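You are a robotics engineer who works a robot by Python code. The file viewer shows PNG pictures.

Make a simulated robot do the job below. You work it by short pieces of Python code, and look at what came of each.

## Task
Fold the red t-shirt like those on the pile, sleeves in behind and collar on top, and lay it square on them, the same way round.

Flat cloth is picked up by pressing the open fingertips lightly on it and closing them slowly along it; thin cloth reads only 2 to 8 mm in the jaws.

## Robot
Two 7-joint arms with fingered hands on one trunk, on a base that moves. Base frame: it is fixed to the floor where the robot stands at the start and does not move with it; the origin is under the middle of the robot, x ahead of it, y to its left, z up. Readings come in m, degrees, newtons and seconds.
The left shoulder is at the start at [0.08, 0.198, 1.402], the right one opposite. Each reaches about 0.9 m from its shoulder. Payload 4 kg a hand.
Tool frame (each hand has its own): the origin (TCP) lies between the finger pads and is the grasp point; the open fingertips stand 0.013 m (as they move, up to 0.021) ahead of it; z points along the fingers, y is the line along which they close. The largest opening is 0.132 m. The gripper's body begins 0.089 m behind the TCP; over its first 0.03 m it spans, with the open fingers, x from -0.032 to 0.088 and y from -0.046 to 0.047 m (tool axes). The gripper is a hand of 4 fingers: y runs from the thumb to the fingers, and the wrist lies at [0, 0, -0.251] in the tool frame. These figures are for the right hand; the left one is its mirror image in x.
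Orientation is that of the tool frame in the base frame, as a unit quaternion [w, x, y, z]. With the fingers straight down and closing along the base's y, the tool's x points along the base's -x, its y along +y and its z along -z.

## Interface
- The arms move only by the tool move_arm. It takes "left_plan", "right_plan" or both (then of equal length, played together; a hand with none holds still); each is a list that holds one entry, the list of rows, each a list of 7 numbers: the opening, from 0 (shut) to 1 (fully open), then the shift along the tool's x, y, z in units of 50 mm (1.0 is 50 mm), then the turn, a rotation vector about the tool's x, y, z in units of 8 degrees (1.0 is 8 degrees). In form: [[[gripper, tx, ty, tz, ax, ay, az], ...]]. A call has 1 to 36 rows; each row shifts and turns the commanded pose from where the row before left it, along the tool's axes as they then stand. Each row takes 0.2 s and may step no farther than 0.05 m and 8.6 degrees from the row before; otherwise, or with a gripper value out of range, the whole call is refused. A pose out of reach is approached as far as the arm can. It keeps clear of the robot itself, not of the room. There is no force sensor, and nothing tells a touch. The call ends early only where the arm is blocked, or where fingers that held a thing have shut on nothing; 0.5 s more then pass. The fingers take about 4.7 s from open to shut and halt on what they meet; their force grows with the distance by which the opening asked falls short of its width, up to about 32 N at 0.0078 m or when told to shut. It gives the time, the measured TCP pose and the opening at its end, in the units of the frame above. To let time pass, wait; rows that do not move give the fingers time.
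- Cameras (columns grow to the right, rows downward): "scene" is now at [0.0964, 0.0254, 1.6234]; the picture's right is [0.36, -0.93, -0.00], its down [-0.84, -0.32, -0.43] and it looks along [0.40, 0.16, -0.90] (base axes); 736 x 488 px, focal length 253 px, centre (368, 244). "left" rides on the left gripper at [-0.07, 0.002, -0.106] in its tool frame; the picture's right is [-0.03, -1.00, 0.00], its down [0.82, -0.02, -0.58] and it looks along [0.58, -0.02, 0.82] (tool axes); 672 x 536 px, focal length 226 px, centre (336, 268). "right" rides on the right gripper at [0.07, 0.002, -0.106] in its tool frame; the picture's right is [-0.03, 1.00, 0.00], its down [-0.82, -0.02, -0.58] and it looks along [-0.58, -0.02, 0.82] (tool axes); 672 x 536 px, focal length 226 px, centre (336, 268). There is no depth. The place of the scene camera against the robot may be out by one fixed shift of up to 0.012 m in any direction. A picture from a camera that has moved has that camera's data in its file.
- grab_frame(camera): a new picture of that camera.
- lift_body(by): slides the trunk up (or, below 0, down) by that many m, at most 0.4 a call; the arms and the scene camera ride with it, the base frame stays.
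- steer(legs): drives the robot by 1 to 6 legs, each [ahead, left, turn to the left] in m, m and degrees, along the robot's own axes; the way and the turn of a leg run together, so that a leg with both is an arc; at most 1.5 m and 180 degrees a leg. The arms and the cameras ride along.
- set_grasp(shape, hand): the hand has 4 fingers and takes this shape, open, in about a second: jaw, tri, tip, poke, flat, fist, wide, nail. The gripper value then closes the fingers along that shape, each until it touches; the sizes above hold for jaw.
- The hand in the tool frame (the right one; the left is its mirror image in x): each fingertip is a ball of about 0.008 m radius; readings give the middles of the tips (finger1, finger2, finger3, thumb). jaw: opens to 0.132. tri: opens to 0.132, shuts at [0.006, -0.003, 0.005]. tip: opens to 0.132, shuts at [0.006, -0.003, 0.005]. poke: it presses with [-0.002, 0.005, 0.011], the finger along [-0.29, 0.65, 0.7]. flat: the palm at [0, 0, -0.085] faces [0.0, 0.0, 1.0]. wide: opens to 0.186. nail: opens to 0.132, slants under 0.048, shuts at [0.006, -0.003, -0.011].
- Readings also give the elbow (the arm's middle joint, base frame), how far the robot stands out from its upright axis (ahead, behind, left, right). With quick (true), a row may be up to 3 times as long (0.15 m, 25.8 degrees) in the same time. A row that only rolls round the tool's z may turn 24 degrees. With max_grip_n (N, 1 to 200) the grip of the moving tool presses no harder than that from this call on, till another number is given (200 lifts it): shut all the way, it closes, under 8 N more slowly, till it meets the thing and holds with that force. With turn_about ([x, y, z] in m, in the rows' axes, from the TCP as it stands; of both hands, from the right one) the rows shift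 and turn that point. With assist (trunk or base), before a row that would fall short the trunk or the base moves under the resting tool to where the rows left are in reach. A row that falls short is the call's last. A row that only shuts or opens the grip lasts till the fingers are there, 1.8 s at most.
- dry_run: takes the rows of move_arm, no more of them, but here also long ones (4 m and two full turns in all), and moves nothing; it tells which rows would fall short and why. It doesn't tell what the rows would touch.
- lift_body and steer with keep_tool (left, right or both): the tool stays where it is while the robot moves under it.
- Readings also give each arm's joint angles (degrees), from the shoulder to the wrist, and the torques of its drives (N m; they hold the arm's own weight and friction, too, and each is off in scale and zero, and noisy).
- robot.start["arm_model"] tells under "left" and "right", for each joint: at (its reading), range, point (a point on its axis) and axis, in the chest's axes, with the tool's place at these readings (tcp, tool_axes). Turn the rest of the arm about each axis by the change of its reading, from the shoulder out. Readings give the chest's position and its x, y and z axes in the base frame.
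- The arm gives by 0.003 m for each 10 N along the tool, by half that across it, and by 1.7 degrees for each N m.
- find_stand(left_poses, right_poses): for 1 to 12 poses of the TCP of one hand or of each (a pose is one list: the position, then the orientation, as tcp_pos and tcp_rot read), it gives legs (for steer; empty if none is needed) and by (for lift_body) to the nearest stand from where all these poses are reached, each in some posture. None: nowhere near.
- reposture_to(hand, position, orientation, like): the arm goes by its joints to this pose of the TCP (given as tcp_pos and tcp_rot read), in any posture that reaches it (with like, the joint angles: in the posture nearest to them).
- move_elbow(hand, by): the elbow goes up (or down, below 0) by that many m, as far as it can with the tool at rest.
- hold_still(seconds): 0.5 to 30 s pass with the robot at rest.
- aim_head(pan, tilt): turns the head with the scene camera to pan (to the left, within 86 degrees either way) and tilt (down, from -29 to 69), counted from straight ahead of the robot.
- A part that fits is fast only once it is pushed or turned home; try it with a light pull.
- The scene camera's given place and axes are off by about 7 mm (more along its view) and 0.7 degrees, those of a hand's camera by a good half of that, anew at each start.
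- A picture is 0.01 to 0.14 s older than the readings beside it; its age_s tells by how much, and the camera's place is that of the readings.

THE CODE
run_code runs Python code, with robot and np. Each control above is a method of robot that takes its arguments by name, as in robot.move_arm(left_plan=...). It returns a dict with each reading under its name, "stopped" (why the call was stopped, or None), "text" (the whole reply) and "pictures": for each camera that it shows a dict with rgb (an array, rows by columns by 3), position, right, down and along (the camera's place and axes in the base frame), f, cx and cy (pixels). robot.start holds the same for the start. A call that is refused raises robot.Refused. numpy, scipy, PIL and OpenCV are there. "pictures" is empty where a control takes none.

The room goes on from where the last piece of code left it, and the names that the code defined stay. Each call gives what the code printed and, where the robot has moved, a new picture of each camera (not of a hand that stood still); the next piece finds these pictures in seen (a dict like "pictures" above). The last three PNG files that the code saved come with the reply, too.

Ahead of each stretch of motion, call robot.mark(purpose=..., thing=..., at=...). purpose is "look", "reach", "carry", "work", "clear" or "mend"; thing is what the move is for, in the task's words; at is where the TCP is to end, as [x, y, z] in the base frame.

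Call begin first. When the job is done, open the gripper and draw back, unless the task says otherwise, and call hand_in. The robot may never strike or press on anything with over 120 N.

Request:
begin()

```text
The code runs in /workdir/runs/start0.
time_s: 0.0
left_tcp_pos: [0.339, 0.1888, 1.0188]
left_tcp_rot: [0.0, 0.001, 1.0, 0.0]
left_finger_gap: 0.1318
left_shape: jaw
left_fingertips: [[-0.018, 0.0738, 0.005], [0.0175, 0.0735, 0.0057], [0.018, -0.074, 0.0047], [-0.0175, -0.0737, 0.0047]]
left_joint angles: [-2.0, -59.9, 87.1, 85.7, 119.5, 148.5, -148.6]
left_joint torques: [0.25, 3.11, 10.08, 6.53, -0.01, -0.01, 0.01]
left_elbow: [0.043, 0.199, 1.185]
right_tcp_pos: [0.3114, -0.0648, 1.0557]
right_tcp_rot: [0.0, 0.001, 1.0, 0.0]
right_finger_gap: 0.1318
right_shape: jaw
right_fingertips: [[0.0174, 0.0745, 0.0042], [-0.0184, 0.0744, 0.0053], [-0.0181, -0.074, 0.0045], [0.0174, -0.0742, 0.0058]]
right_joint angles: [-29.9, -58.8, 92.7, 84.1, 105.8, 163.9, 45.9]
right_joint torques: [-0.46, 1.94, 12.87, 7.03, -0.09, 0.23, 0.04]
right_elbow: [0.063, -0.208, 1.196]
trunk travel left (down, up): [-0.812, 0.028]
robot x, y, heading: [-0.0013, -0.0017, 0.0]
stands out: [0.43, 0.28, 0.28, 0.35]
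chest position: [0.0008, 0.0002, 1.4019]
chest axes: [[1.0, 0.0, -0.0006], [0.0, 1.0, -0.0001], [0.0006, 0.0001, 1.0]]
head pan, tilt: [21.1, 64.4]
at 0 s; pictures: scene, right, left
```

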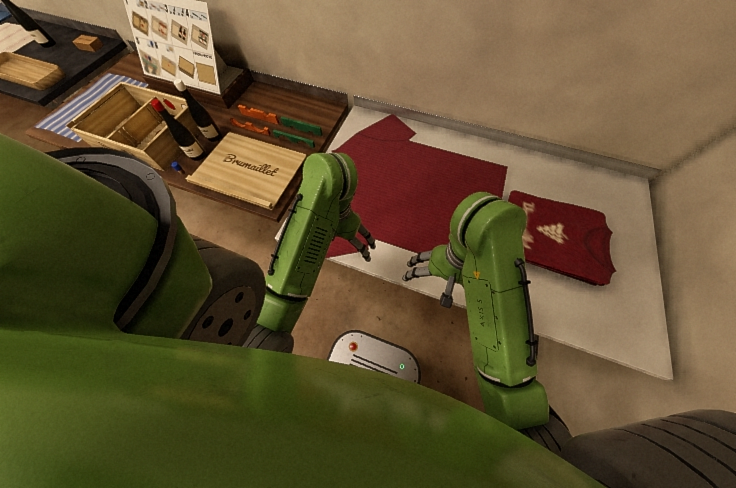

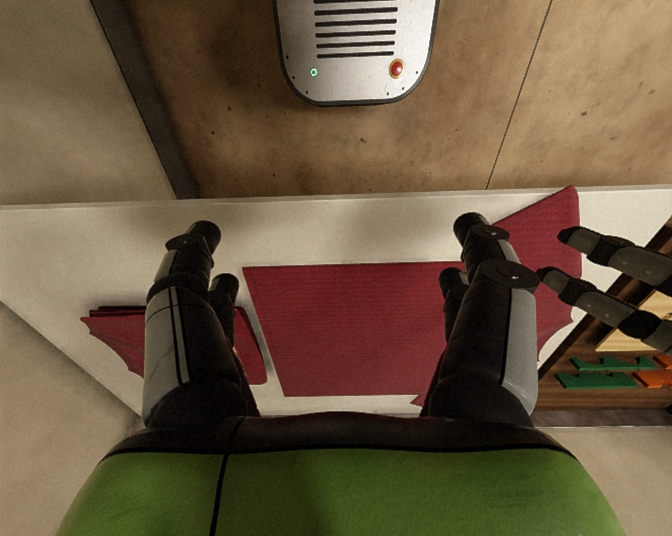

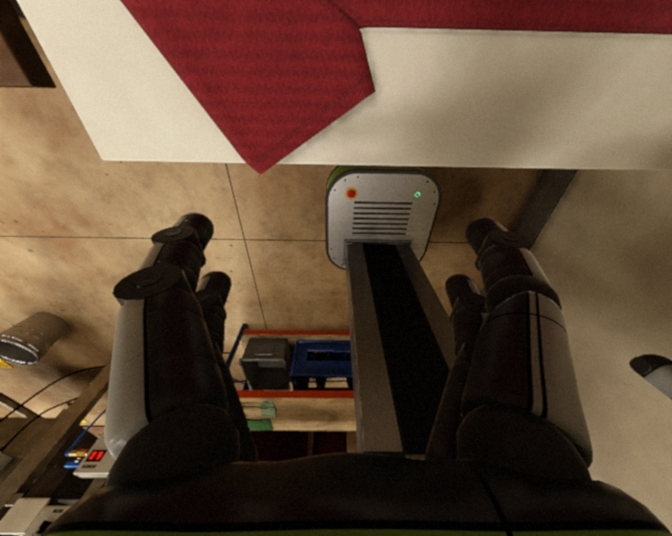

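```python
from PIL import Image
import json
S=robot.start
print(S.keys())
for k,p in S['pictures'].items():
    print(k,{a:(np.round(b,4).tolist() if a!='rgb' else b.shape) for a,b in p.items()})
print(json.dumps(S['arm_model'],default=lambda o:np.round(o,4).tolist()))
def crop(p,box,s,name):
    im=Image.fromarray(p['rgb'] if isinstance(p,dict) else p).crop(box)
    im=im.resize((im.width*s,im.height*s),Image.LANCZOS); im.save(name)
crop(S['pictures']['scene'],(260,80,700,400),3,'a.png')
crop(S['pictures']['scene'],(480,160,650,310),7,'b.png')
```

```text
dict_keys(['stopped', 'text', 'time_s', 'left_tcp_pos', 'left_tcp_rot', 'left_finger_gap', 'left_shape', 'left_fingertips', 'left_joint angles', 'left_joint torques', 'left_elbow', 'right_tcp_pos', 'right_tcp_rot', 'right_finger_gap', 'right_shape', 'right_fingertips', 'right_joint angles', 'right_joint torques', 'right_elbow', 'trunk travel left (down, up)', 'robot x, y, heading', 'stands out', 'chest position', 'chest axes', 'head pan, tilt', 'pictures', 'arm_model'])
scene {'position': [0.0964, 0.0254, 1.6234], 'right': [0.3601, -0.9329, -0.0001], 'down': [-0.8415, -0.3248, -0.4318], 'along': [0.4028, 0.1556, -0.902], 'f': 252.8, 'cx': 368.0, 'cy': 244.0, 'age_s': 0.021, 'rgb': (488, 736, 3)}
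right {'position': [0.2424, -0.0622, 1.1618], 'right': [0.0268, 0.9996, -0.0019], 'down': [0.8166, -0.0207, 0.5769], 'along': [0.5767, -0.017, -0.8168], 'f': 225.6, 'cx': 336.0, 'cy': 268.0, 'age_s': 0.019, 'rgb': (536, 672, 3)}
left {'position': [0.409, 0.191, 1.1249], 'right': [0.0254, -0.9997, 0.0014], 'down': [-0.8153, -0.0198, 0.5787], 'along': [-0.5784, -0.0158, -0.8156], 'f': 225.6, 'cx': 336.0, 'cy': 268.0, 'age_s': 0.017, 'rgb': (536, 672, 3)}
{"left": {"at": [-1.97, -59.95, 87.15, 85.67, 119.45, 148.46, -148.64], "range": [[-107.0, 107.0], [-66.0, 124.0], [-26.0, 95.0], [2.0, 147.0], [-164.0, 164.0], [-164.0, 164.0], [-172.0, 172.0]], "point": [[0.0791, 0.1973, 0.1003], [0.0792, 0.1973, 0.0002], [-0.0661, 0.2023, -0.084], [0.0428, 0.1986, -0.2168], [0.1467, 0.1951, -0.212], [0.3377, 0.1885, -0.1312], [0.3377, 0.1885, -0.2012]], "axis": [[-0.0006, -0.0001, 1.0], [-0.0343, -0.9994, -0.0002], [-0.0343, -0.9994, -0.0002], [-0.0343, -0.9994, -0.0002], [-0.9206, 0.0317, -0.3892], [-0.7392, 0.4513, 0.4999], [-0.0004, -0.0001, 1.0]], "slides": [false, false, false, false, false, false, false], "tcp": [0.3378, 0.1885, -0.3826], "tool_axes": [[-1.0, 0.0011, -0.0004], [0.0011, 1.0, 0.0001], [0.0004, 0.0001, -1.0]]}, "right": {"at": [-29.92, -58.79, 92.69, 84.13, 105.79, 163.86, 45.86], "range": [[-107.0, 107.0], [-66.0, 124.0], [-26.0, 95.0], [2.0, 147.0], [-164.0, 164.0], [-164.0, 164.0], [-172.0, 172.0]], "point": [[0.0791, -0.1977, 0.1002], [0.0792, -0.1977, 0.0002], [-0.0453, -0.2693, -0.0869], [0.0619, -0.2077, -0.2062], [0.1513, -0.1563, -0.192], [0.3099, -0.0649, -0.0944], [0.31, -0.065, -0.1644]], "axis": [[0.0006, 0.0001, -1.0], [0.4987, -0.8668, 0.0002], [0.4987, -0.8668, 0.0002], [0.4987, -0.8668, 0.0002], [0.7648, 0.4402, 0.4704], [0.6049, 0.6197, -0.5001], [0.0007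, -0.0006, -1.0]], "slides": [false, false, false, false, false, false, false], "tcp": [0.3101, -0.0651, -0.3458], "tool_axes": [[-1.0, 0.0023, -0.0007], [0.0023, 1.0, -0.0006], [0.0007, -0.0006, -1.0]]}}
at 0 s; pictures: a.png, b.png
```

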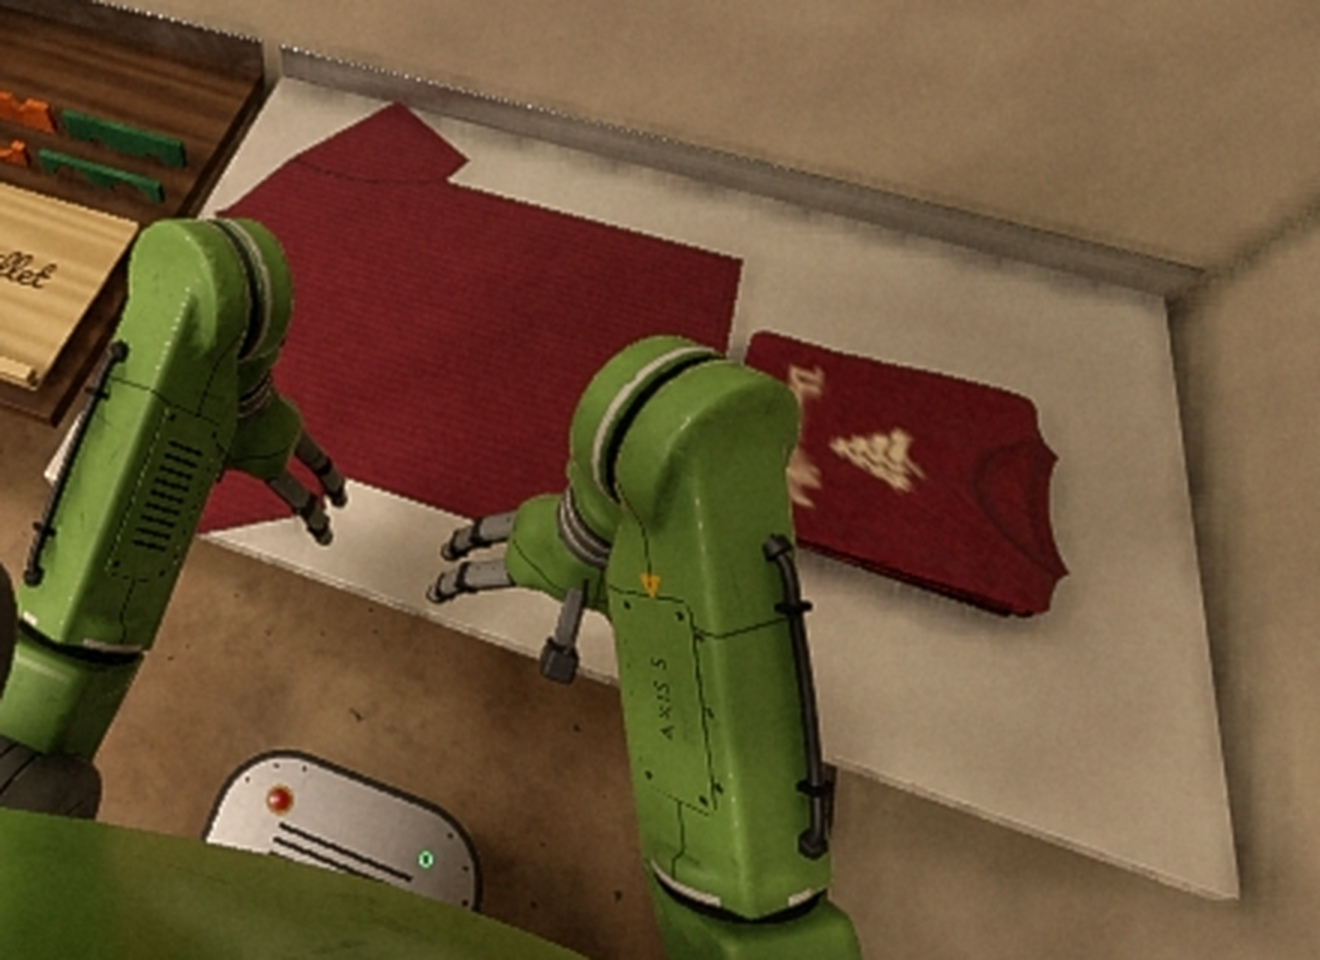

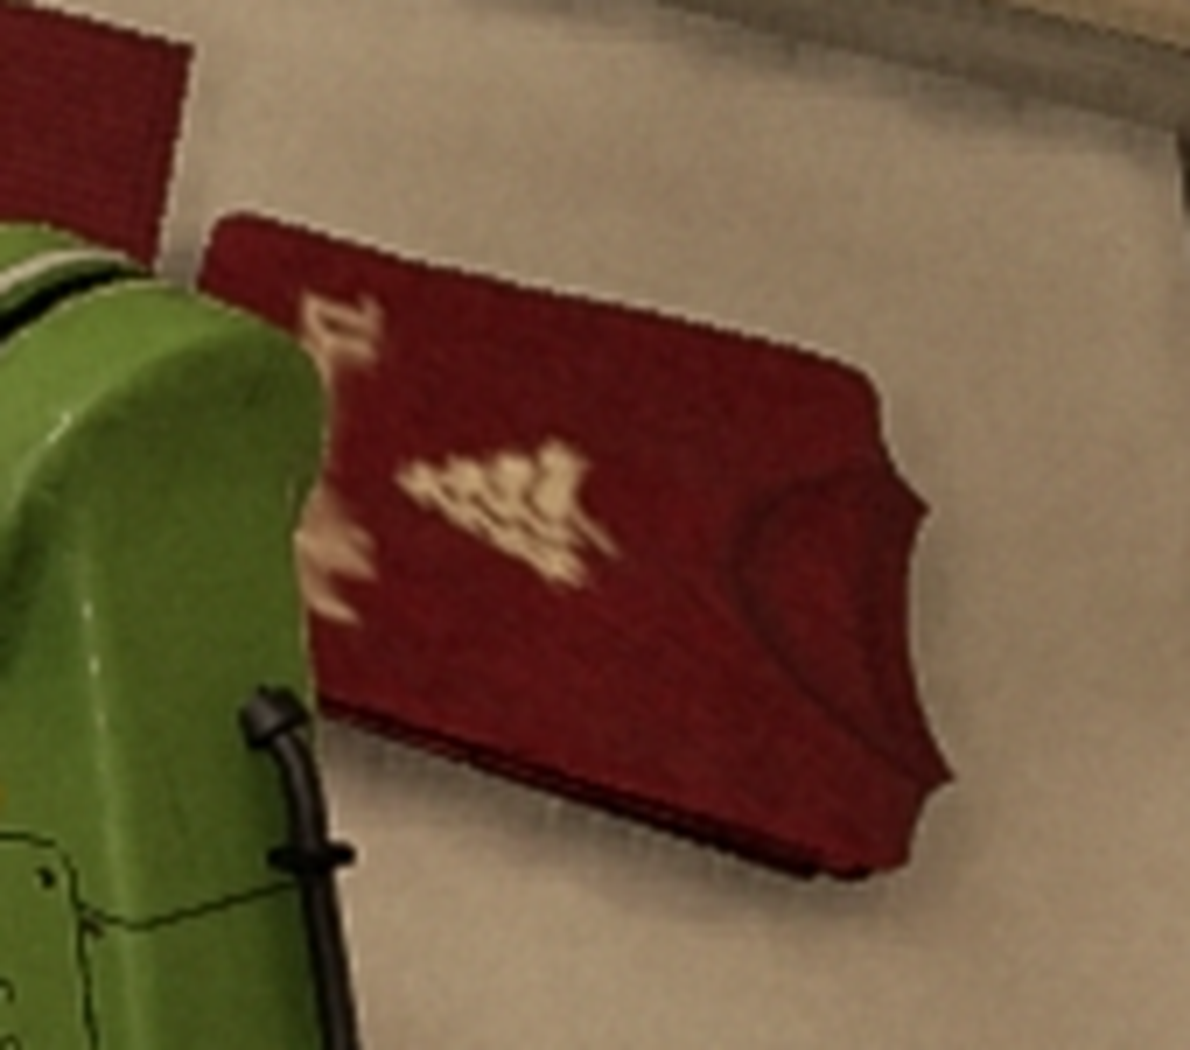

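```python
P0=S['pictures']
crop(P0['right'],(60,160,380,440),4,'a.png')
crop(P0['right'],(380,160,672,440),4,'b.png')
crop(P0['left'],(0,0,672,220),2,'c.png')
```

```text
at 0 s; pictures: a.png, b.png, c.png
```

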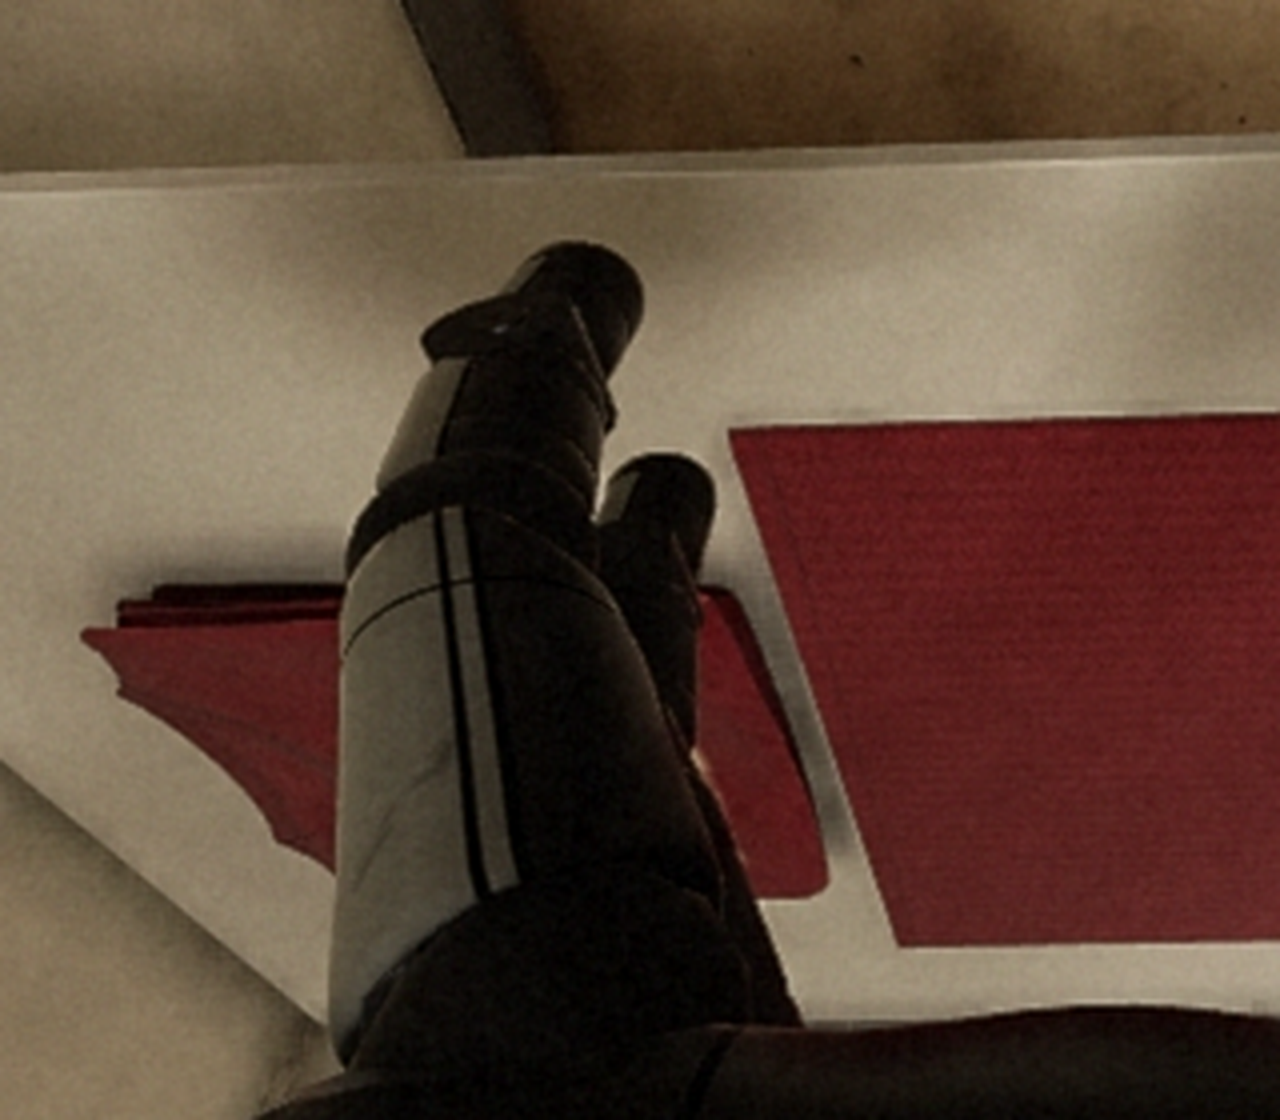

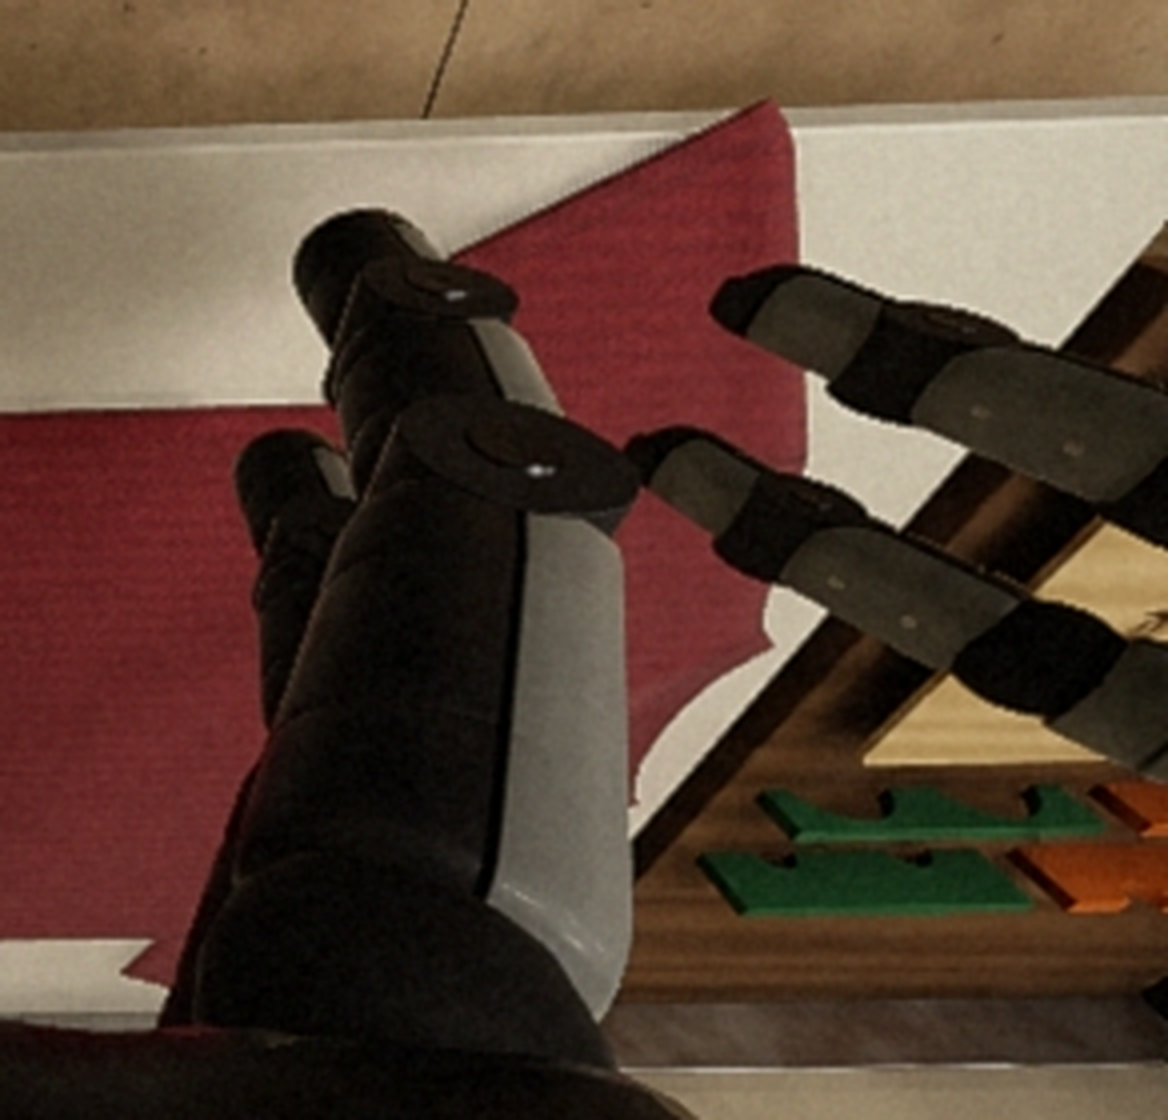

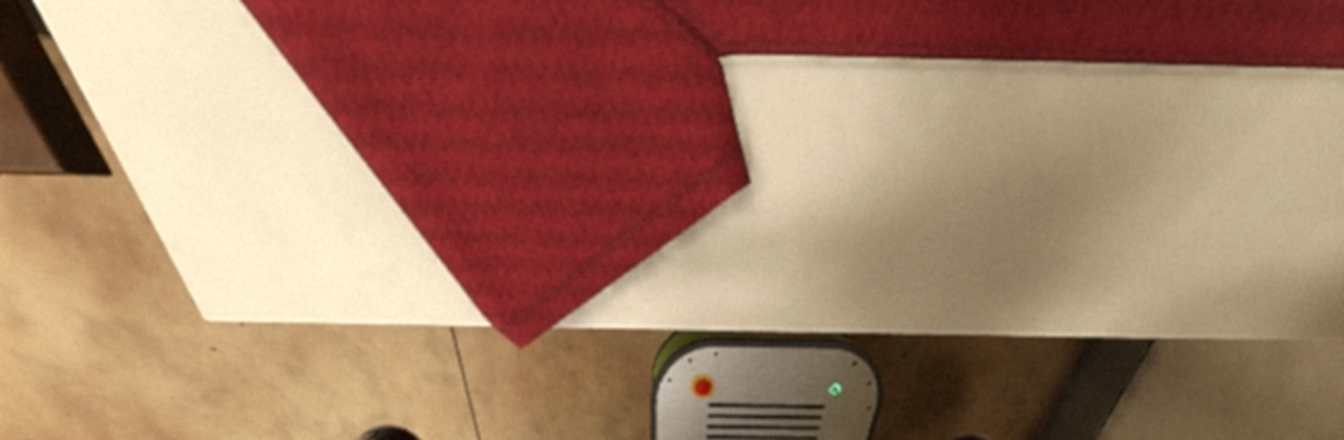

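```python
def ray(p,u,v):
    d=np.array(p['along'])+np.array(p['right'])*(u-p['cx'])/p['f']+np.array(p['down'])*(v-p['cy'])/p['f']
    return np.array(p['position']),d/np.linalg.norm(d)
def tri(*obs):
    A=np.zeros((3,3));b=np.zeros(3);rs=[]
    for p,u,v in obs:
        o,d=ray(p,u,v);M=np.eye(3)-np.outer(d,d);A+=M;b+=M@o;rs.append((o,M))
    x=np.linalg.solve(A,b)
    return np.round(x,4),[round(float(np.linalg.norm(M@(x-o))),4) for o,M in rs]
def onz(p,u,v,z):
    o,d=ray(p,u,v);return np.round(o+d*(z-o[2])/d[2],4)
def proj(p,X):
    r=np.array(X)-np.array(p['position']);z=r@np.array(p['along'])
    return np.stack([p['cx']+p['f']*(r@np.array(p['right']))/z,p['cy']+p['f']*(r@np.array(p['down']))/z],-1)
sc,ri,le=P0['scene'],P0['right'],P0['left']
print('far hem',tri((sc,260+742/3,80+260/3),(ri,60+899/4,160+946/4)))
print('near sleeve tip',tri((le,260.5,174),(ri,380+771/4,160+98/4)))
print('far armpit',tri((sc,260+448/3,80+181/3),(ri,380+153/4,160+940/4)))
print('far sleeve low',tri((sc,260+469/3,80+160/3),(ri,380+121/4,160+972/4)))
print('far neck',tri((sc,260+215/3,80+214/3),(ri,380+637/4,160+804/4)))
print('pile neck near',tri((sc,480+953/7,160+778/7),(ri,60+118/4,160+692/4)))
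print('pile neck far',tri((sc,480+929/7,160+512/7),(ri,60+275/4,160+840/4)))
print('pile far left',tri((sc,480+222/7,160+213/7),(ri,60+826/4,160+893/4)))
print('pile near right',tri((sc,480+905/7,160+868/7),(ri,60+82/4,160+634/4)))
print('table corner',tri((sc,260+45/3,80+475/3),(le,102.5,160)))
```

```text
far hem (array([ 1.0192, -0.2536,  0.796 ]), [0.0005, 0.0005])
near sleeve tip (array([0.3404, 0.283 , 0.8216]), [0.0027, 0.0027])
far armpit (array([1.0089, 0.1816, 0.8019]), [0.0022, 0.0022])
far sleeve low (array([1.0625, 0.1646, 0.8022]), [0.002, 0.002])
far neck (array([0.8209, 0.4759, 0.8046]), [0.0015, 0.0015])
pile neck near (array([ 0.6572, -0.6484,  0.8206]), [0.0028, 0.0028])
pile neck far (array([ 0.8095, -0.6412,  0.8216]), [0.0018, 0.0018])
pile far left (array([ 0.8614, -0.2727,  0.8343]), [0.0002, 0.0002])
pile near right (array([ 0.5942, -0.6155,  0.833 ]), [0.0018, 0.0018])
table corner (array([0.3521, 0.4733, 0.8284]), [0.003, 0.003])
at 0 s; pictures: none, as the robot has not moved
```

```python
import cv2
from scipy.optimize import least_squares
from scipy.spatial.transform import Rotation as Rot
def adj(p,e):
    R=np.array([p['right'],p['down'],p['along']]).T
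    R2=R@Rot.from_rotvec(e[3:6]).as_matrix()
    q=dict(p);q['position']=np.array(p['position'])+R@e[:3];q['right'],q['down'],q['along']=R2.T
    return q
obs={ 'farhem':[('scene',260+742/3,80+260/3),('right',60+899/4,160+946/4)],
 'nearsl':[('left',260.5,174),('right',380+771/4,160+98/4)],
 'fararm':[('scene',260+448/3,80+181/3),('right',380+153/4,160+940/4)],
 'farsl':[('scene',260+469/3,80+160/3),('right',380+121/4,160+972/4)],
 'farneck':[('scene',260+215/3,80+214/3),('right',380+637/4,160+804/4)],
 'pn':[('scene',480+953/7,160+778/7),('right',60+118/4,160+692/4)],
 'pf':[('scene',480+929/7,160+512/7),('right',60+275/4,160+840/4)],
 'tc':[('scene',260+45/3,80+475/3),('left',102.5,160)]}
# straight lines on the table plane: near edge of table, near edge of shirt
lines={'tedge':[('left',150,161),('left',400,166),('left',660,170),('right',70,160+196/4),('right',370,160+158/4),('right',660,160+116/4),('scene',260+300/3,80+563/3),('scene',260+1200/3,80+876/3),('scene',260+850/3,80+759/3)],
 'sedge':[('left',370,27.5),('left',660,33.5),('right',60+735/4,160+429/4),('right',450,160+407/4),('scene',260+360/3,80+481/3),('scene',260+470/3,80+517/3)]}
names=list(obs)
def unpack(x):
    return {c:x[6*i:6*i+6] for i,c in enumerate(['scene','left','right'])},x[18],x[19],x[20:20+2*len(names)].reshape(-1,2),x[20+2*len(names):].reshape(-1,2)
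def res(x):
    E,zt,zp,XY,LN=unpack(x);r=[]
    C={c:adj(P0[c],E[c]-0) for c in E}
    for c in E:
        s=1 if c=='scene' else .55
        r+=list(E[c][:3]/(0.006*s))+list(E[c][3:]/(np.radians(.5)*s))
    for n,xy in zip(names,XY):
        z=zp if n in('pn','pf') else zt
        for c,u,v in obs[n]: r+=list((proj(C[c],[*xy,z])-[u-.5,v-.5])/(0.6 if n!='nearsl' else 2))
    for (n,ob),(a,b) in zip(lines.items(),LN):
        for c,u,v in ob:
            o,d=ray(C[c],u-.5,v-.5);t=(zt-o[2])/d[2];X=o+d*t
            r.append((X[0]-a-b*X[1])/(t/240*0.8))
    return np.array(r)
x0=np.r_[np.zeros(18),.81,.84,np.concatenate([onz(P0[obs[n][0][0]],*obs[n][0][1:],.81)[:2] for n in names]),.35,0,.5,0]
f=least_squares(res,x0);E,zt,zp,XY,LN=unpack(f.x)
cov=np.linalg.inv(f.jac.T@f.jac)
print(zt,zp,np.sqrt(np.diag(cov))[18:20],f.cost);print({k:np.round(v,4) for k,v in E.items()});print(dict(zip(names,np.round(XY,3).tolist())),LN)
print(np.round(f.fun,1))
def top(p,z,xr=(0.25,1.25),yr=(-0.9,0.6),s=800,grid=True):
    xs=np.arange(xr[1],xr[0],-1/s);ys=np.arange(yr[1],yr[0],-1/s)
    X,Y=np.meshgrid(xs,ys,indexing='ij');W=np.stack([X,Y,np.full_like(X,z)],-1)
    uv=proj(p,W).astype(np.float32)
    im=cv2.remap(p['rgb'],uv[...,0],uv[...,1],cv2.INTER_CUBIC)
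    im[((W-np.array(p['position']))@np.array(p['along']))<=0]=0
    im=np.ascontiguousarray((255*(im/255.)**0.75).astype(np.uint8))
    if grid:
        ov=im.copy()
        for x in np.arange(np.ceil(xr[0]*10)/10,xr[1],.1):
            r=int(round((xr[1]-x)*s));cv2.line(ov,(0,r),(im.shape[1],r),(0,255,255),1);cv2.putText(im,'%.1f'%x,(2,r-2),0,.45,(255,255,0),1);cv2.putText(ov,'%.1f'%x,(2,r-2),0,.45,(255,255,0),1)
        for y in np.arange(np.ceil(yr[0]*10)/10,yr[1],.1):
            c=int(round((yr[1]-y)*s));cv2.line(ov,(c,0),(c,im.shape[0]),(0,255,255),1);cv2.putText(im,'%.1f'%y,(c+2,12),0,.45,(255,255,0),1);cv2.putText(ov,'%.1f'%y,(c+2,12),0,.45,(255,255,0),1)
        im=cv2.addWeighted(im,.7,ov,.3,0)
    return im
for c,n in(('scene','a'),('right','b'),('left','c')): Image.fromarray(top(adj(P0[c],E[c]),zt)).save(n+'.png')
```

```text
0.8144419070886673 0.833748588836344 [0.0058618  0.00726514] 4.312046317721502
{'scene': array([-0.0007,  0.004 ,  0.0034, -0.0058, -0.0007,  0.004 ]), 'left': array([-0.0001, -0.0027, -0.001 ,  0.0019,  0.0001, -0.0008]), 'right': array([-0.0002, -0.0005, -0.003 , -0.0004,  0.0015, -0.0009])}
{'farhem': [0.98, -0.245], 'nearsl': [0.341, 0.288], 'fararm': [0.98, 0.175], 'farsl': [1.032, 0.159], 'farneck': [0.802, 0.464], 'pn': [0.638, -0.629], 'pf': [0.786, -0.623], 'tc': [0.352, 0.483]} [[ 0.35638916 -0.01012585]
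 [ 0.47824054 -0.00943271]]
[-0.1  0.7  0.6 -0.7 -0.1  0.5 -0.  -0.8 -0.3  0.4  0.  -0.2 -0.1 -0.1
 -0.9 -0.1  0.3 -0.2  0.3  0.2  0.3  0.1 -0.2 -0.1 -0.2 -0.3 -0.   0.1
  0.   0.1  0.  -0.   0.  -0.   0.6 -0.   0.3 -0.  -0.3 -0.4 -0.3 -0.1
 -0.  -0.7 -0.2 -0.6 -0.1 -0.2  0.   0.   0.3 -0.5  0.  -0.6  0.2 -0.2
  0.7  1.2 -0.3 -0.2  0.3 -0.3  0.1  0.1  0.3]
at 0 s; pictures: a.png, b.png, c.png
```

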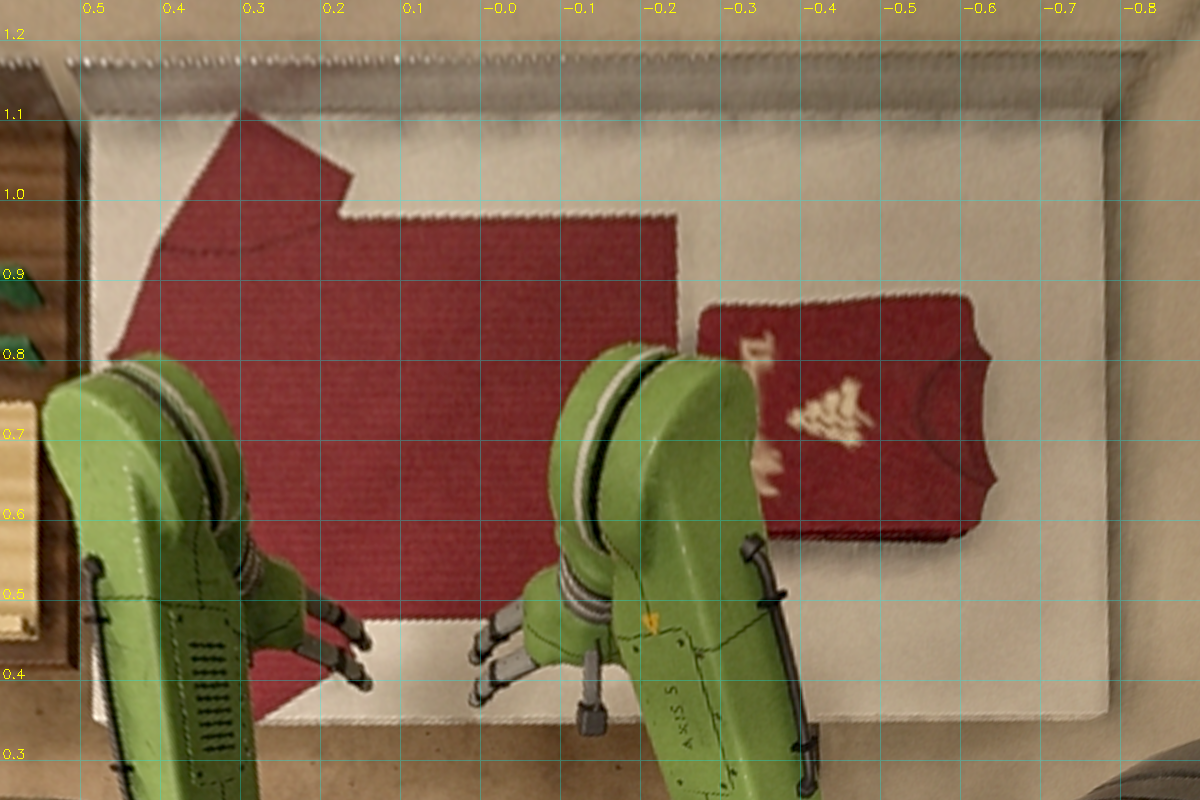

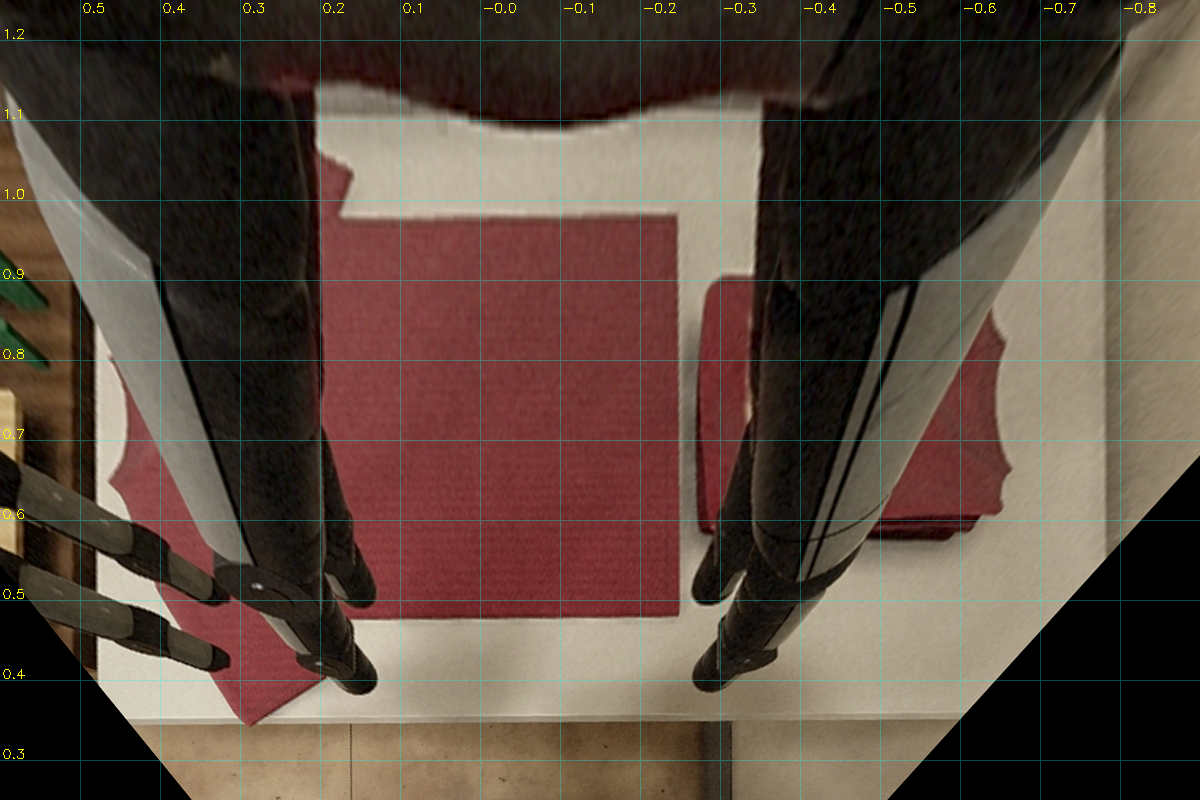

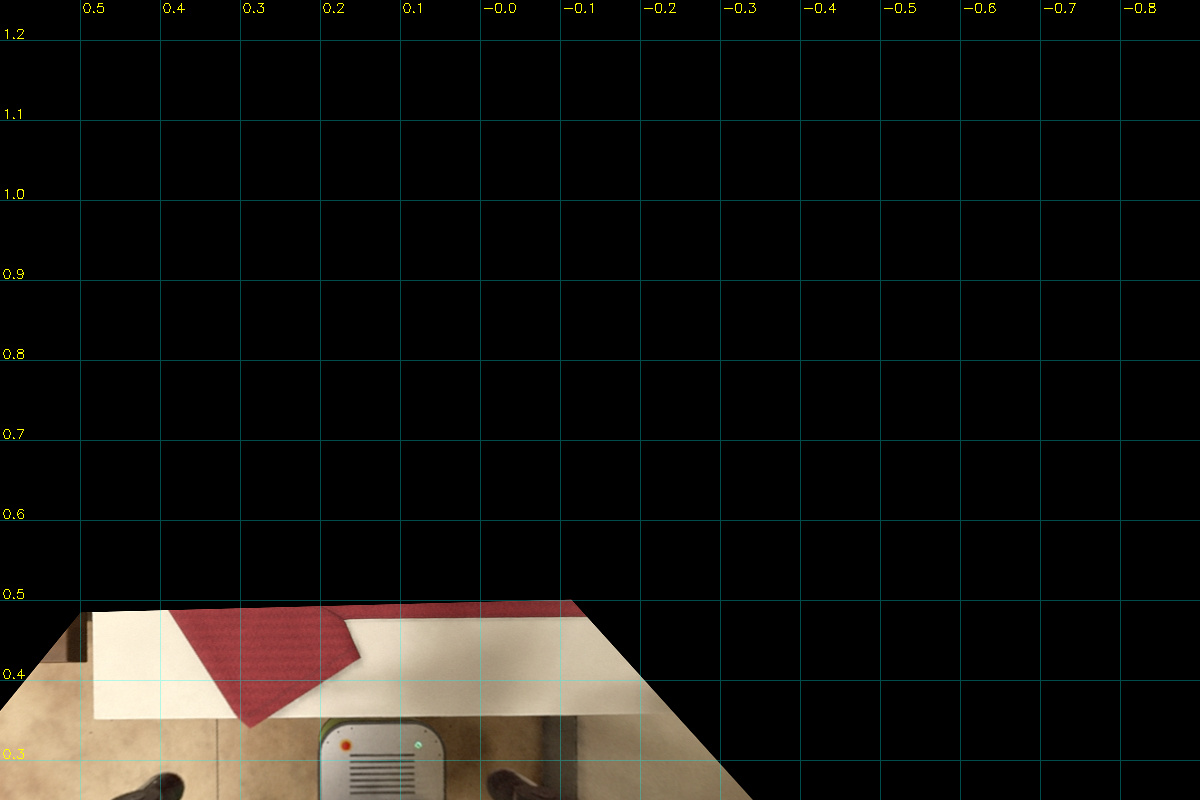

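```python
C={c:adj(P0[c],E[c]) for c in E}
lamp,_=tri((C['right'],396,68),(C['left'],351,193),(C['scene'],353,346));print(lamp,_)
zb=lamp[2]
print('base front',onz(C['right'],355,105,zb),onz(C['left'],380,168,zb),'column foot',onz(C['left'],348,243,zb),onz(C['left'],411,243,zb))
AM=S['arm_model']
def fk(h,q,full=False):
    m=AM[h];R=np.eye(3);t=np.zeros(3);pts=[];axs=[]
    for a,p,ax,qi in zip(m['at'],m['point'],m['axis'],q):
        p=np.array(p);ax=np.array(ax);pts.append(R@p+t);axs.append(R@ax)
        Ri=Rot.from_rotvec(ax*np.radians(qi-a)).as_matrix()
        t=t+R@(p-Ri@p);R=R@Ri
    P=R@np.array(m['tcp'])+t;O=R@np.array(m['tool_axes']).T
    return (P,O,np.array(pts),np.array(axs)) if full else (P,O)
def ik(h,P,O,q0,chest,marg=3):
    rg=np.array(AM[h]['range']);q0=np.clip(q0,rg[:,0]+marg+.01,rg[:,1]-marg-.01)
    def r(q):
        p,o=fk(h,q);return np.r_[(p+chest-P)*1000,Rot.from_matrix(o@O.T).as_rotvec()*300,(q-q0)*0.003]
    f=least_squares(r,q0,bounds=(rg[:,0]+marg,rg[:,1]-marg),max_nfev=60)
    return f.x,np.linalg.norm(f.fun[:6])
def orient(yaw,lean=0,side=0):
    # yaw 0: tool x along -x, y along +y; lean>0: fingers point toward +x; side>0: fingers point toward +y
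    return Rot.from_euler('x',side,degrees=True).as_matrix()@Rot.from_euler('y',-lean,degrees=True).as_matrix()@Rot.from_euler('z',yaw,degrees=True).as_matrix()@np.diag([-1.,1,-1])
def quat(O):
    x,y,z,w=Rot.from_matrix(O).as_quat();return [w,x,y,z]
for cz in (1.40,1.3,1.2,1.1):
  for h,y in(('left',.2),('right',-.2)):
    ok=[]
    for x in np.arange(.1,.85,.05):
        q,e=ik(h,np.array([x,y,.825]),orient(180 if h=='left' else 0),np.array(AM[h]['at'][:6]+[31 if h=='left' else 0]),np.array([0,0,cz]))
        if e<1: ok.append(round(x,2))
    print(cz,h,ok)
crop(P0['scene'],(0,100,420,488),3,'a.png')
```

```text
[0.1412 0.1264 0.228 ] [0.0005, 0.0023, 0.0025]
base front [0.2322 0.0006 0.228 ] [0.2364 0.0227 0.228 ] column foot [-0.0817  0.1233  0.228 ] [-0.0745 -0.1609  0.228 ]
1.4 left [np.float64(0.1), np.float64(0.15), np.float64(0.2), np.float64(0.25), np.float64(0.3), np.float64(0.35), np.float64(0.4), np.float64(0.45), np.float64(0.5), np.float64(0.55), np.float64(0.6)]
1.4 right [np.float64(0.1), np.float64(0.15), np.float64(0.2), np.float64(0.25), np.float64(0.3), np.float64(0.35), np.float64(0.4), np.float64(0.45), np.float64(0.5), np.float64(0.55), np.float64(0.6)]
1.3 left [np.float64(0.15), np.float64(0.2), np.float64(0.25), np.float64(0.3), np.float64(0.35), np.float64(0.4), np.float64(0.45), np.float64(0.5), np.float64(0.55), np.float64(0.6), np.float64(0.65)]
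1.3 right [np.float64(0.15), np.float64(0.2), np.float64(0.25), np.float64(0.3), np.float64(0.35), np.float64(0.4), np.float64(0.45), np.float64(0.5), np.float64(0.55), np.float64(0.6), np.float64(0.65)]
1.2 left [np.float64(0.3), np.float64(0.35), np.float64(0.4), np.float64(0.45), np.float64(0.5), np.float64(0.55), np.float64(0.6), np.float64(0.65), np.float64(0.7)]
1.2 right [np.float64(0.3), np.float64(0.35), np.float64(0.4), np.float64(0.45), np.float64(0.5), np.float64(0.55), np.float64(0.6), np.float64(0.65), np.float64(0.7)]
1.1 left [np.float64(0.55), np.float64(0.6), np.float64(0.65), np.float64(0.7)]
1.1 right [np.float64(0.55), np.float64(0.6), np.float64(0.65), np.float64(0.7)]
at 0 s; pictures: a.png
```

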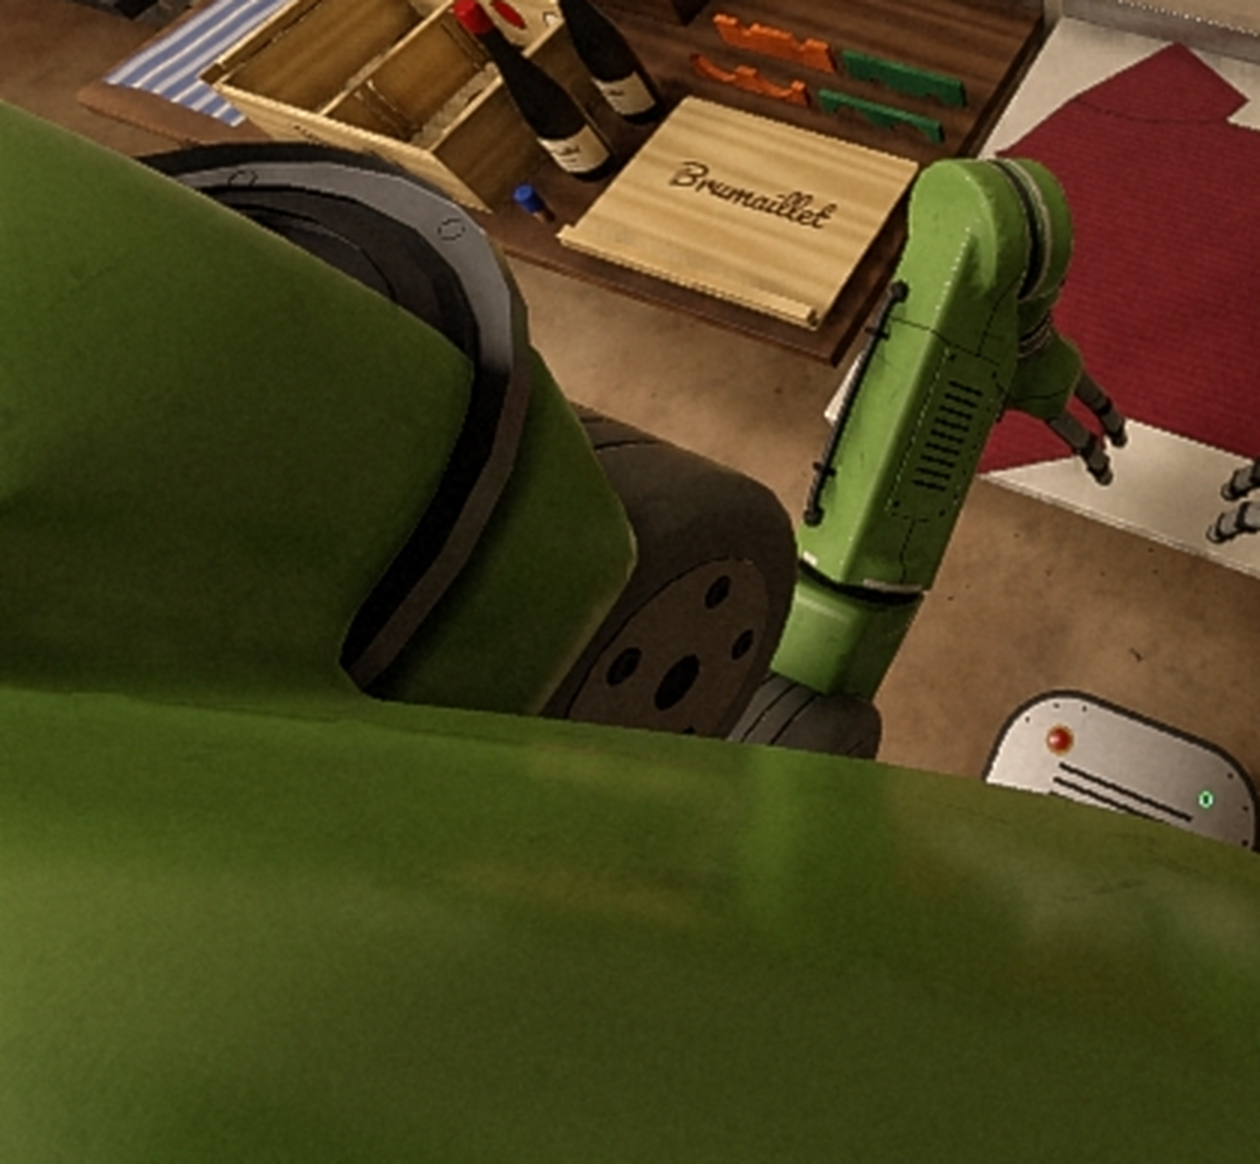

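```python
def chk(h,poses,base,cz,q0=None,hd=0,pr=True):
    Rb=Rot.from_euler('z',hd,degrees=True).as_matrix()
    q=np.array(AM[h]['at']) if q0 is None else np.array(q0,float);out=[]
    for P,O in poses:
        q,e=ik(h,Rb.T@(np.array(P)-[base[0],base[1],0]),Rb.T@O,q,np.array([0,0,cz]))
        pts=fk(h,q,True)[2]@Rb.T+[base[0],base[1],cz]
        out.append((q,e,pts))
        if pr: print(h,np.round(P,2),'err %.1f'%e,np.round(q).astype(int),'elbow',np.round(pts[3],2))
    return out
z=.826
for base,cz in(((.2,.02),1.35),((.25,.02),1.40)):
    print('near',base,cz)
    chk('left',[((.408,.267,z),orient(0)),((.586,.267,z+.13),orient(0,-15)),((.764,.267,z+.01),orient(0,-30))],base,cz)
    chk('right',[((.506,-.2,z),orient(0)),((.586,-.17,z+.06),orient(0,-15)),((.666,-.17,z+.01),orient(0,-30))],base,cz)
for base,cz in(((.36,.02),1.25),((.38,.02),1.3)):
    print('far',base,cz)
    chk('left',[((1.05,.267,z),orient(0,10)),((.872,.267,z+.13),orient(0,25)),((.694,.267,z+.01),orient(0,35))],base,cz)
    chk('right',[((.952,-.2,z),orient(0)),((.872,-.17,z+.06),orient(0,15)),((.792,-.17,z+.01),orient(0,30))],base,cz)
```

```text
near (0.2, 0.02) 1.35
left [0.41 0.27 0.83] err 0.0 [  21  -63   45  110  143  112 -148] elbow [0.12 0.16 1.1 ]
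left [0.59 0.27 0.96] err 13.0 [   7  -34   92   45  106  161 -169] elbow [0.35 0.23 1.15]
left [0.76 0.27 0.84] err 25.7 [   5   64  -12   19  136  121 -136] elbow [0.58 0.24 1.2 ]
right [ 0.51 -0.2   0.83] err 0.0 [  6 -55  63  86 142 115  46] elbow [ 0.2  -0.17  1.09]
right [ 0.59 -0.17  0.89] err 0.0 [ -1 -31  82  47 121 146  32] elbow [ 0.34 -0.18  1.13]
right [ 0.67 -0.17  0.84] err 0.0 [ -1  19  41  21 123 144  34] elbow [ 0.5  -0.17  1.14]
near (0.25, 0.02) 1.4
left [0.41 0.27 0.83] err 0.0 [  32  -63   33  111  150   97 -152] elbow [0.16 0.11 1.16]
left [0.59 0.27 0.96] err 0.0 [   9  -47   89   56  115  151 -162] elbow [0.35 0.22 1.19]
left [0.76 0.27 0.84] err 10.6 [   5   58  -12   19  139  115 -133] elbow [0.62 0.24 1.22]
right [ 0.51 -0.2   0.83] err 0.0 [  7 -61  57  87 149 100  52] elbow [ 0.21 -0.16  1.15]
right [ 0.59 -0.17  0.89] err 0.0 [ -1 -41  76  56 130 135  41] elbow [ 0.35 -0.18  1.16]
right [ 0.67 -0.17  0.84] err 0.0 [ -1   7  45  26 129 137  39] elbow [ 0.5  -0.17  1.16]
far (0.36, 0.02) 1.25
left [1.05 0.27 0.83] err 0.0 [   5   35   28   35  147  106 -129] elbow [0.7  0.24 1.07]
left [0.87 0.27 0.96] err 0.0 [   9  -22   68   87  131  138 -149] elbow [0.52 0.23 1.  ]
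left [0.69 0.27 0.84] err 9.4 [  20  -42   11  144  161   96 -137] elbow [0.28 0.16 0.96]
right [ 0.95 -0.2   0.83] err 0.0 [  2  15  46  43 132 131  40] elbow [ 0.65 -0.19  1.04]
right [ 0.87 -0.17  0.89] err 0.0 [ -1 -18  62  78 128 137  39] elbow [ 0.53 -0.18  0.99]
right [ 0.79 -0.17  0.84] err 0.0 [ -2 -41  45 111 147 102  60] elbow [ 0.37 -0.18  0.96]
far (0.38, 0.02) 1.3
left [1.05 0.27 0.83] err 0.0 [   5   29   28   36  150  100 -126] elbow [0.7  0.24 1.09]
left [0.87 0.27 0.96] err 0.0 [   9  -27   60   94  138  128 -143] elbow [0.5  0.22 1.03]
left [0.69 0.27 0.84] err 24.3 [  13  -42   -1  144  161   81 -125] elbow [0.27 0.17 1.03]
right [ 0.95 -0.2   0.83] err 0.0 [  3  10  44  45 138 123  45] elbow [ 0.65 -0.19  1.07]
right [ 0.87 -0.17  0.89] err 0.0 [ -1 -23  57  82 135 126  47] elbow [ 0.52 -0.18  1.03]
right [ 0.79 -0.17  0.84] err 0.0 [ -2 -46  41 109 153  89  66] elbow [ 0.36 -0.18  1.01]
at 0 s; pictures: none, as the robot has not moved
```

```python
for base,cz in(((.22,.03),1.30),((.24,.03),1.33)):
    print('near',base,cz)
    chk('left',[((.408,.267,z+.06),orient(0)),((.408,.267,z),orient(0)),((.48,.267,z+.10),orient(0,0)),((.586,.267,z+.13),orient(0,-3)),((.70,.267,z+.09),orient(0,-12)),((.764,.267,z+.01),orient(0,-22)),((.79,.267,z+.08),orient(0,0))],base,cz)
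    chk('right',[((.506,-.2,z),orient(0)),((.586,-.17,z+.06),orient(0,-12)),((.666,-.17,z+.01),orient(0,-30))],base,cz)
for base,cz in(((.36,.03),1.30),((.36,.03),1.33)):
    print('far',base,cz)
    chk('left',[((1.05,.267,z),orient(0,0)),((1.05,.267,z),orient(0,10)),((.872,.267,z+.13),orient(0,20)),((.694,.267,z+.01),orient(0,25))],base,cz)
    chk('right',[((.952,-.2,z),orient(0)),((.872,-.17,z+.06),orient(0,15)),((.792,-.17,z+.01),orient(0,30))],base,cz)
```

```text
near (0.22, 0.03) 1.3
left [0.41 0.27 0.89] err 0.6 [  20  -63   40  135  121  147 -169] elbow [0.13 0.17 1.05]
left [0.41 0.27 0.83] err 0.0 [  20  -57   28  132  133  129 -157] elbow [0.12 0.16 1.04]
left [0.48 0.27 0.93] err 12.9 [  10  -63   66  115  110  158 -169] elbow [0.2  0.21 1.06]
left [0.59 0.27 0.96] err 16.6 [   7  -52   92   76  108  161 -169] elbow [0.3  0.23 1.09]
left [0.7  0.27 0.92] err 0.0 [   5   -7   79   33  107  161 -167] elbow [0.45 0.24 1.12]
left [0.76 0.27 0.84] err 0.0 [   4   32   31   24  123  142 -150] elbow [0.56 0.25 1.12]
left [0.79 0.27 0.91] err 0.0 [   5   10   50   50  123  144 -151] elbow [0.49 0.24 1.08]
right [ 0.51 -0.2   0.83] err 0.0 [  9 -62  67  95 136 125  37] elbow [ 0.2  -0.15  1.06]
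right [ 0.59 -0.17  0.89] err 0.0 [  0 -43  92  55 113 156  23] elbow [ 0.33 -0.17  1.09]
right [ 0.67 -0.17  0.84] err 0.0 [  0   7  61  19 109 161  18] elbow [ 0.49 -0.17  1.1 ]
near (0.24, 0.03) 1.33
left [0.41 0.27 0.89] err 0.0 [  24  -63   31  137  131  133 -163] elbow [0.13 0.14 1.09]
left [0.41 0.27 0.83] err 0.0 [  24  -58   23  131  140  118 -154] elbow [0.13 0.14 1.08]
left [0.48 0.27 0.93] err 0.0 [  14  -63   58  119  116  152 -168] elbow [0.2  0.2  1.08]
left [0.59 0.27 0.96] err 0.0 [   8  -54   89   79  109  160 -169] elbow [0.31 0.23 1.12]
left [0.7  0.27 0.92] err 0.0 [   5  -11   72   44  107  161 -167] elbow [0.45 0.24 1.12]
left [0.76 0.27 0.84] err 0.0 [   4   27   30   30  124  141 -149] elbow [0.56 0.24 1.12]
left [0.79 0.27 0.91] err 0.0 [   5    6   46   57  125  141 -150] elbow [0.49 0.24 1.09]
right [ 0.51 -0.2   0.83] err 0.0 [ 10 -63  62  97 141 117  41] elbow [ 0.2  -0.15  1.09]
right [ 0.59 -0.17  0.89] err 0.0 [  0 -47  87  61 119 149  29] elbow [ 0.33 -0.17  1.11]
right [ 0.67 -0.17  0.84] err 0.0 [  0   2  59  24 114 155  24] elbow [ 0.49 -0.17  1.11]
far (0.36, 0.03) 1.3
left [1.05 0.27 0.83] err 3.4 [   4   70  -12   19  153   91 -121] elbow [0.76 0.25 1.18]
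left [1.05 0.27 0.83] err 0.0 [   4   45   -1   50  149  102 -126] elbow [0.7  0.25 1.09]
left [0.87 0.27 0.96] err 0.0 [   7  -11   47   95  125  144 -152] elbow [0.53 0.24 1.02]
left [0.69 0.27 0.84] err 0.0 [  15  -46   24  128  156   98 -135] elbow [0.29 0.19 1.01]
right [ 0.95 -0.2   0.83] err 0.0 [  4  16  40  41 139 120  45] elbow [ 0.65 -0.18  1.07]
right [ 0.87 -0.17  0.89] err 0.0 [  0 -18  55  79 136 126  45] elbow [ 0.52 -0.17  1.03]
right [ 0.79 -0.17  0.84] err 0.0 [  1 -41  41 106 154  90  63] elbow [ 0.36 -0.17  1.01]
far (0.36, 0.03) 1.33
left [1.05 0.27 0.83] err 12.1 [   4   67  -12   19  155   86 -119] elbow [0.75 0.25 1.2 ]
left [1.05 0.27 0.83] err 0.0 [   4   47   -3   45  153   94 -122] elbow [0.7  0.25 1.12]
left [0.87 0.27 0.96] err 0.0 [   7   -9   37   99  130  138 -148] elbow [0.52 0.24 1.03]
left [0.69 0.27 0.84] err 0.0 [  15  -43   18  126  159   92 -132] elbow [0.29 0.19 1.04]
right [ 0.95 -0.2   0.83] err 0.0 [  4  18  35  40 143 113  49] elbow [ 0.65 -0.18  1.1 ]
right [ 0.87 -0.17  0.89] err 0.0 [  0 -18  51  79 140 119  49] elbow [ 0.51 -0.17  1.05]
right [ 0.79 -0.17  0.84] err 0.0 [  1 -41  38 103 156  84  65] elbow [ 0.36 -0.17  1.03]
at 0 s; pictures: none, as the robot has not moved
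```

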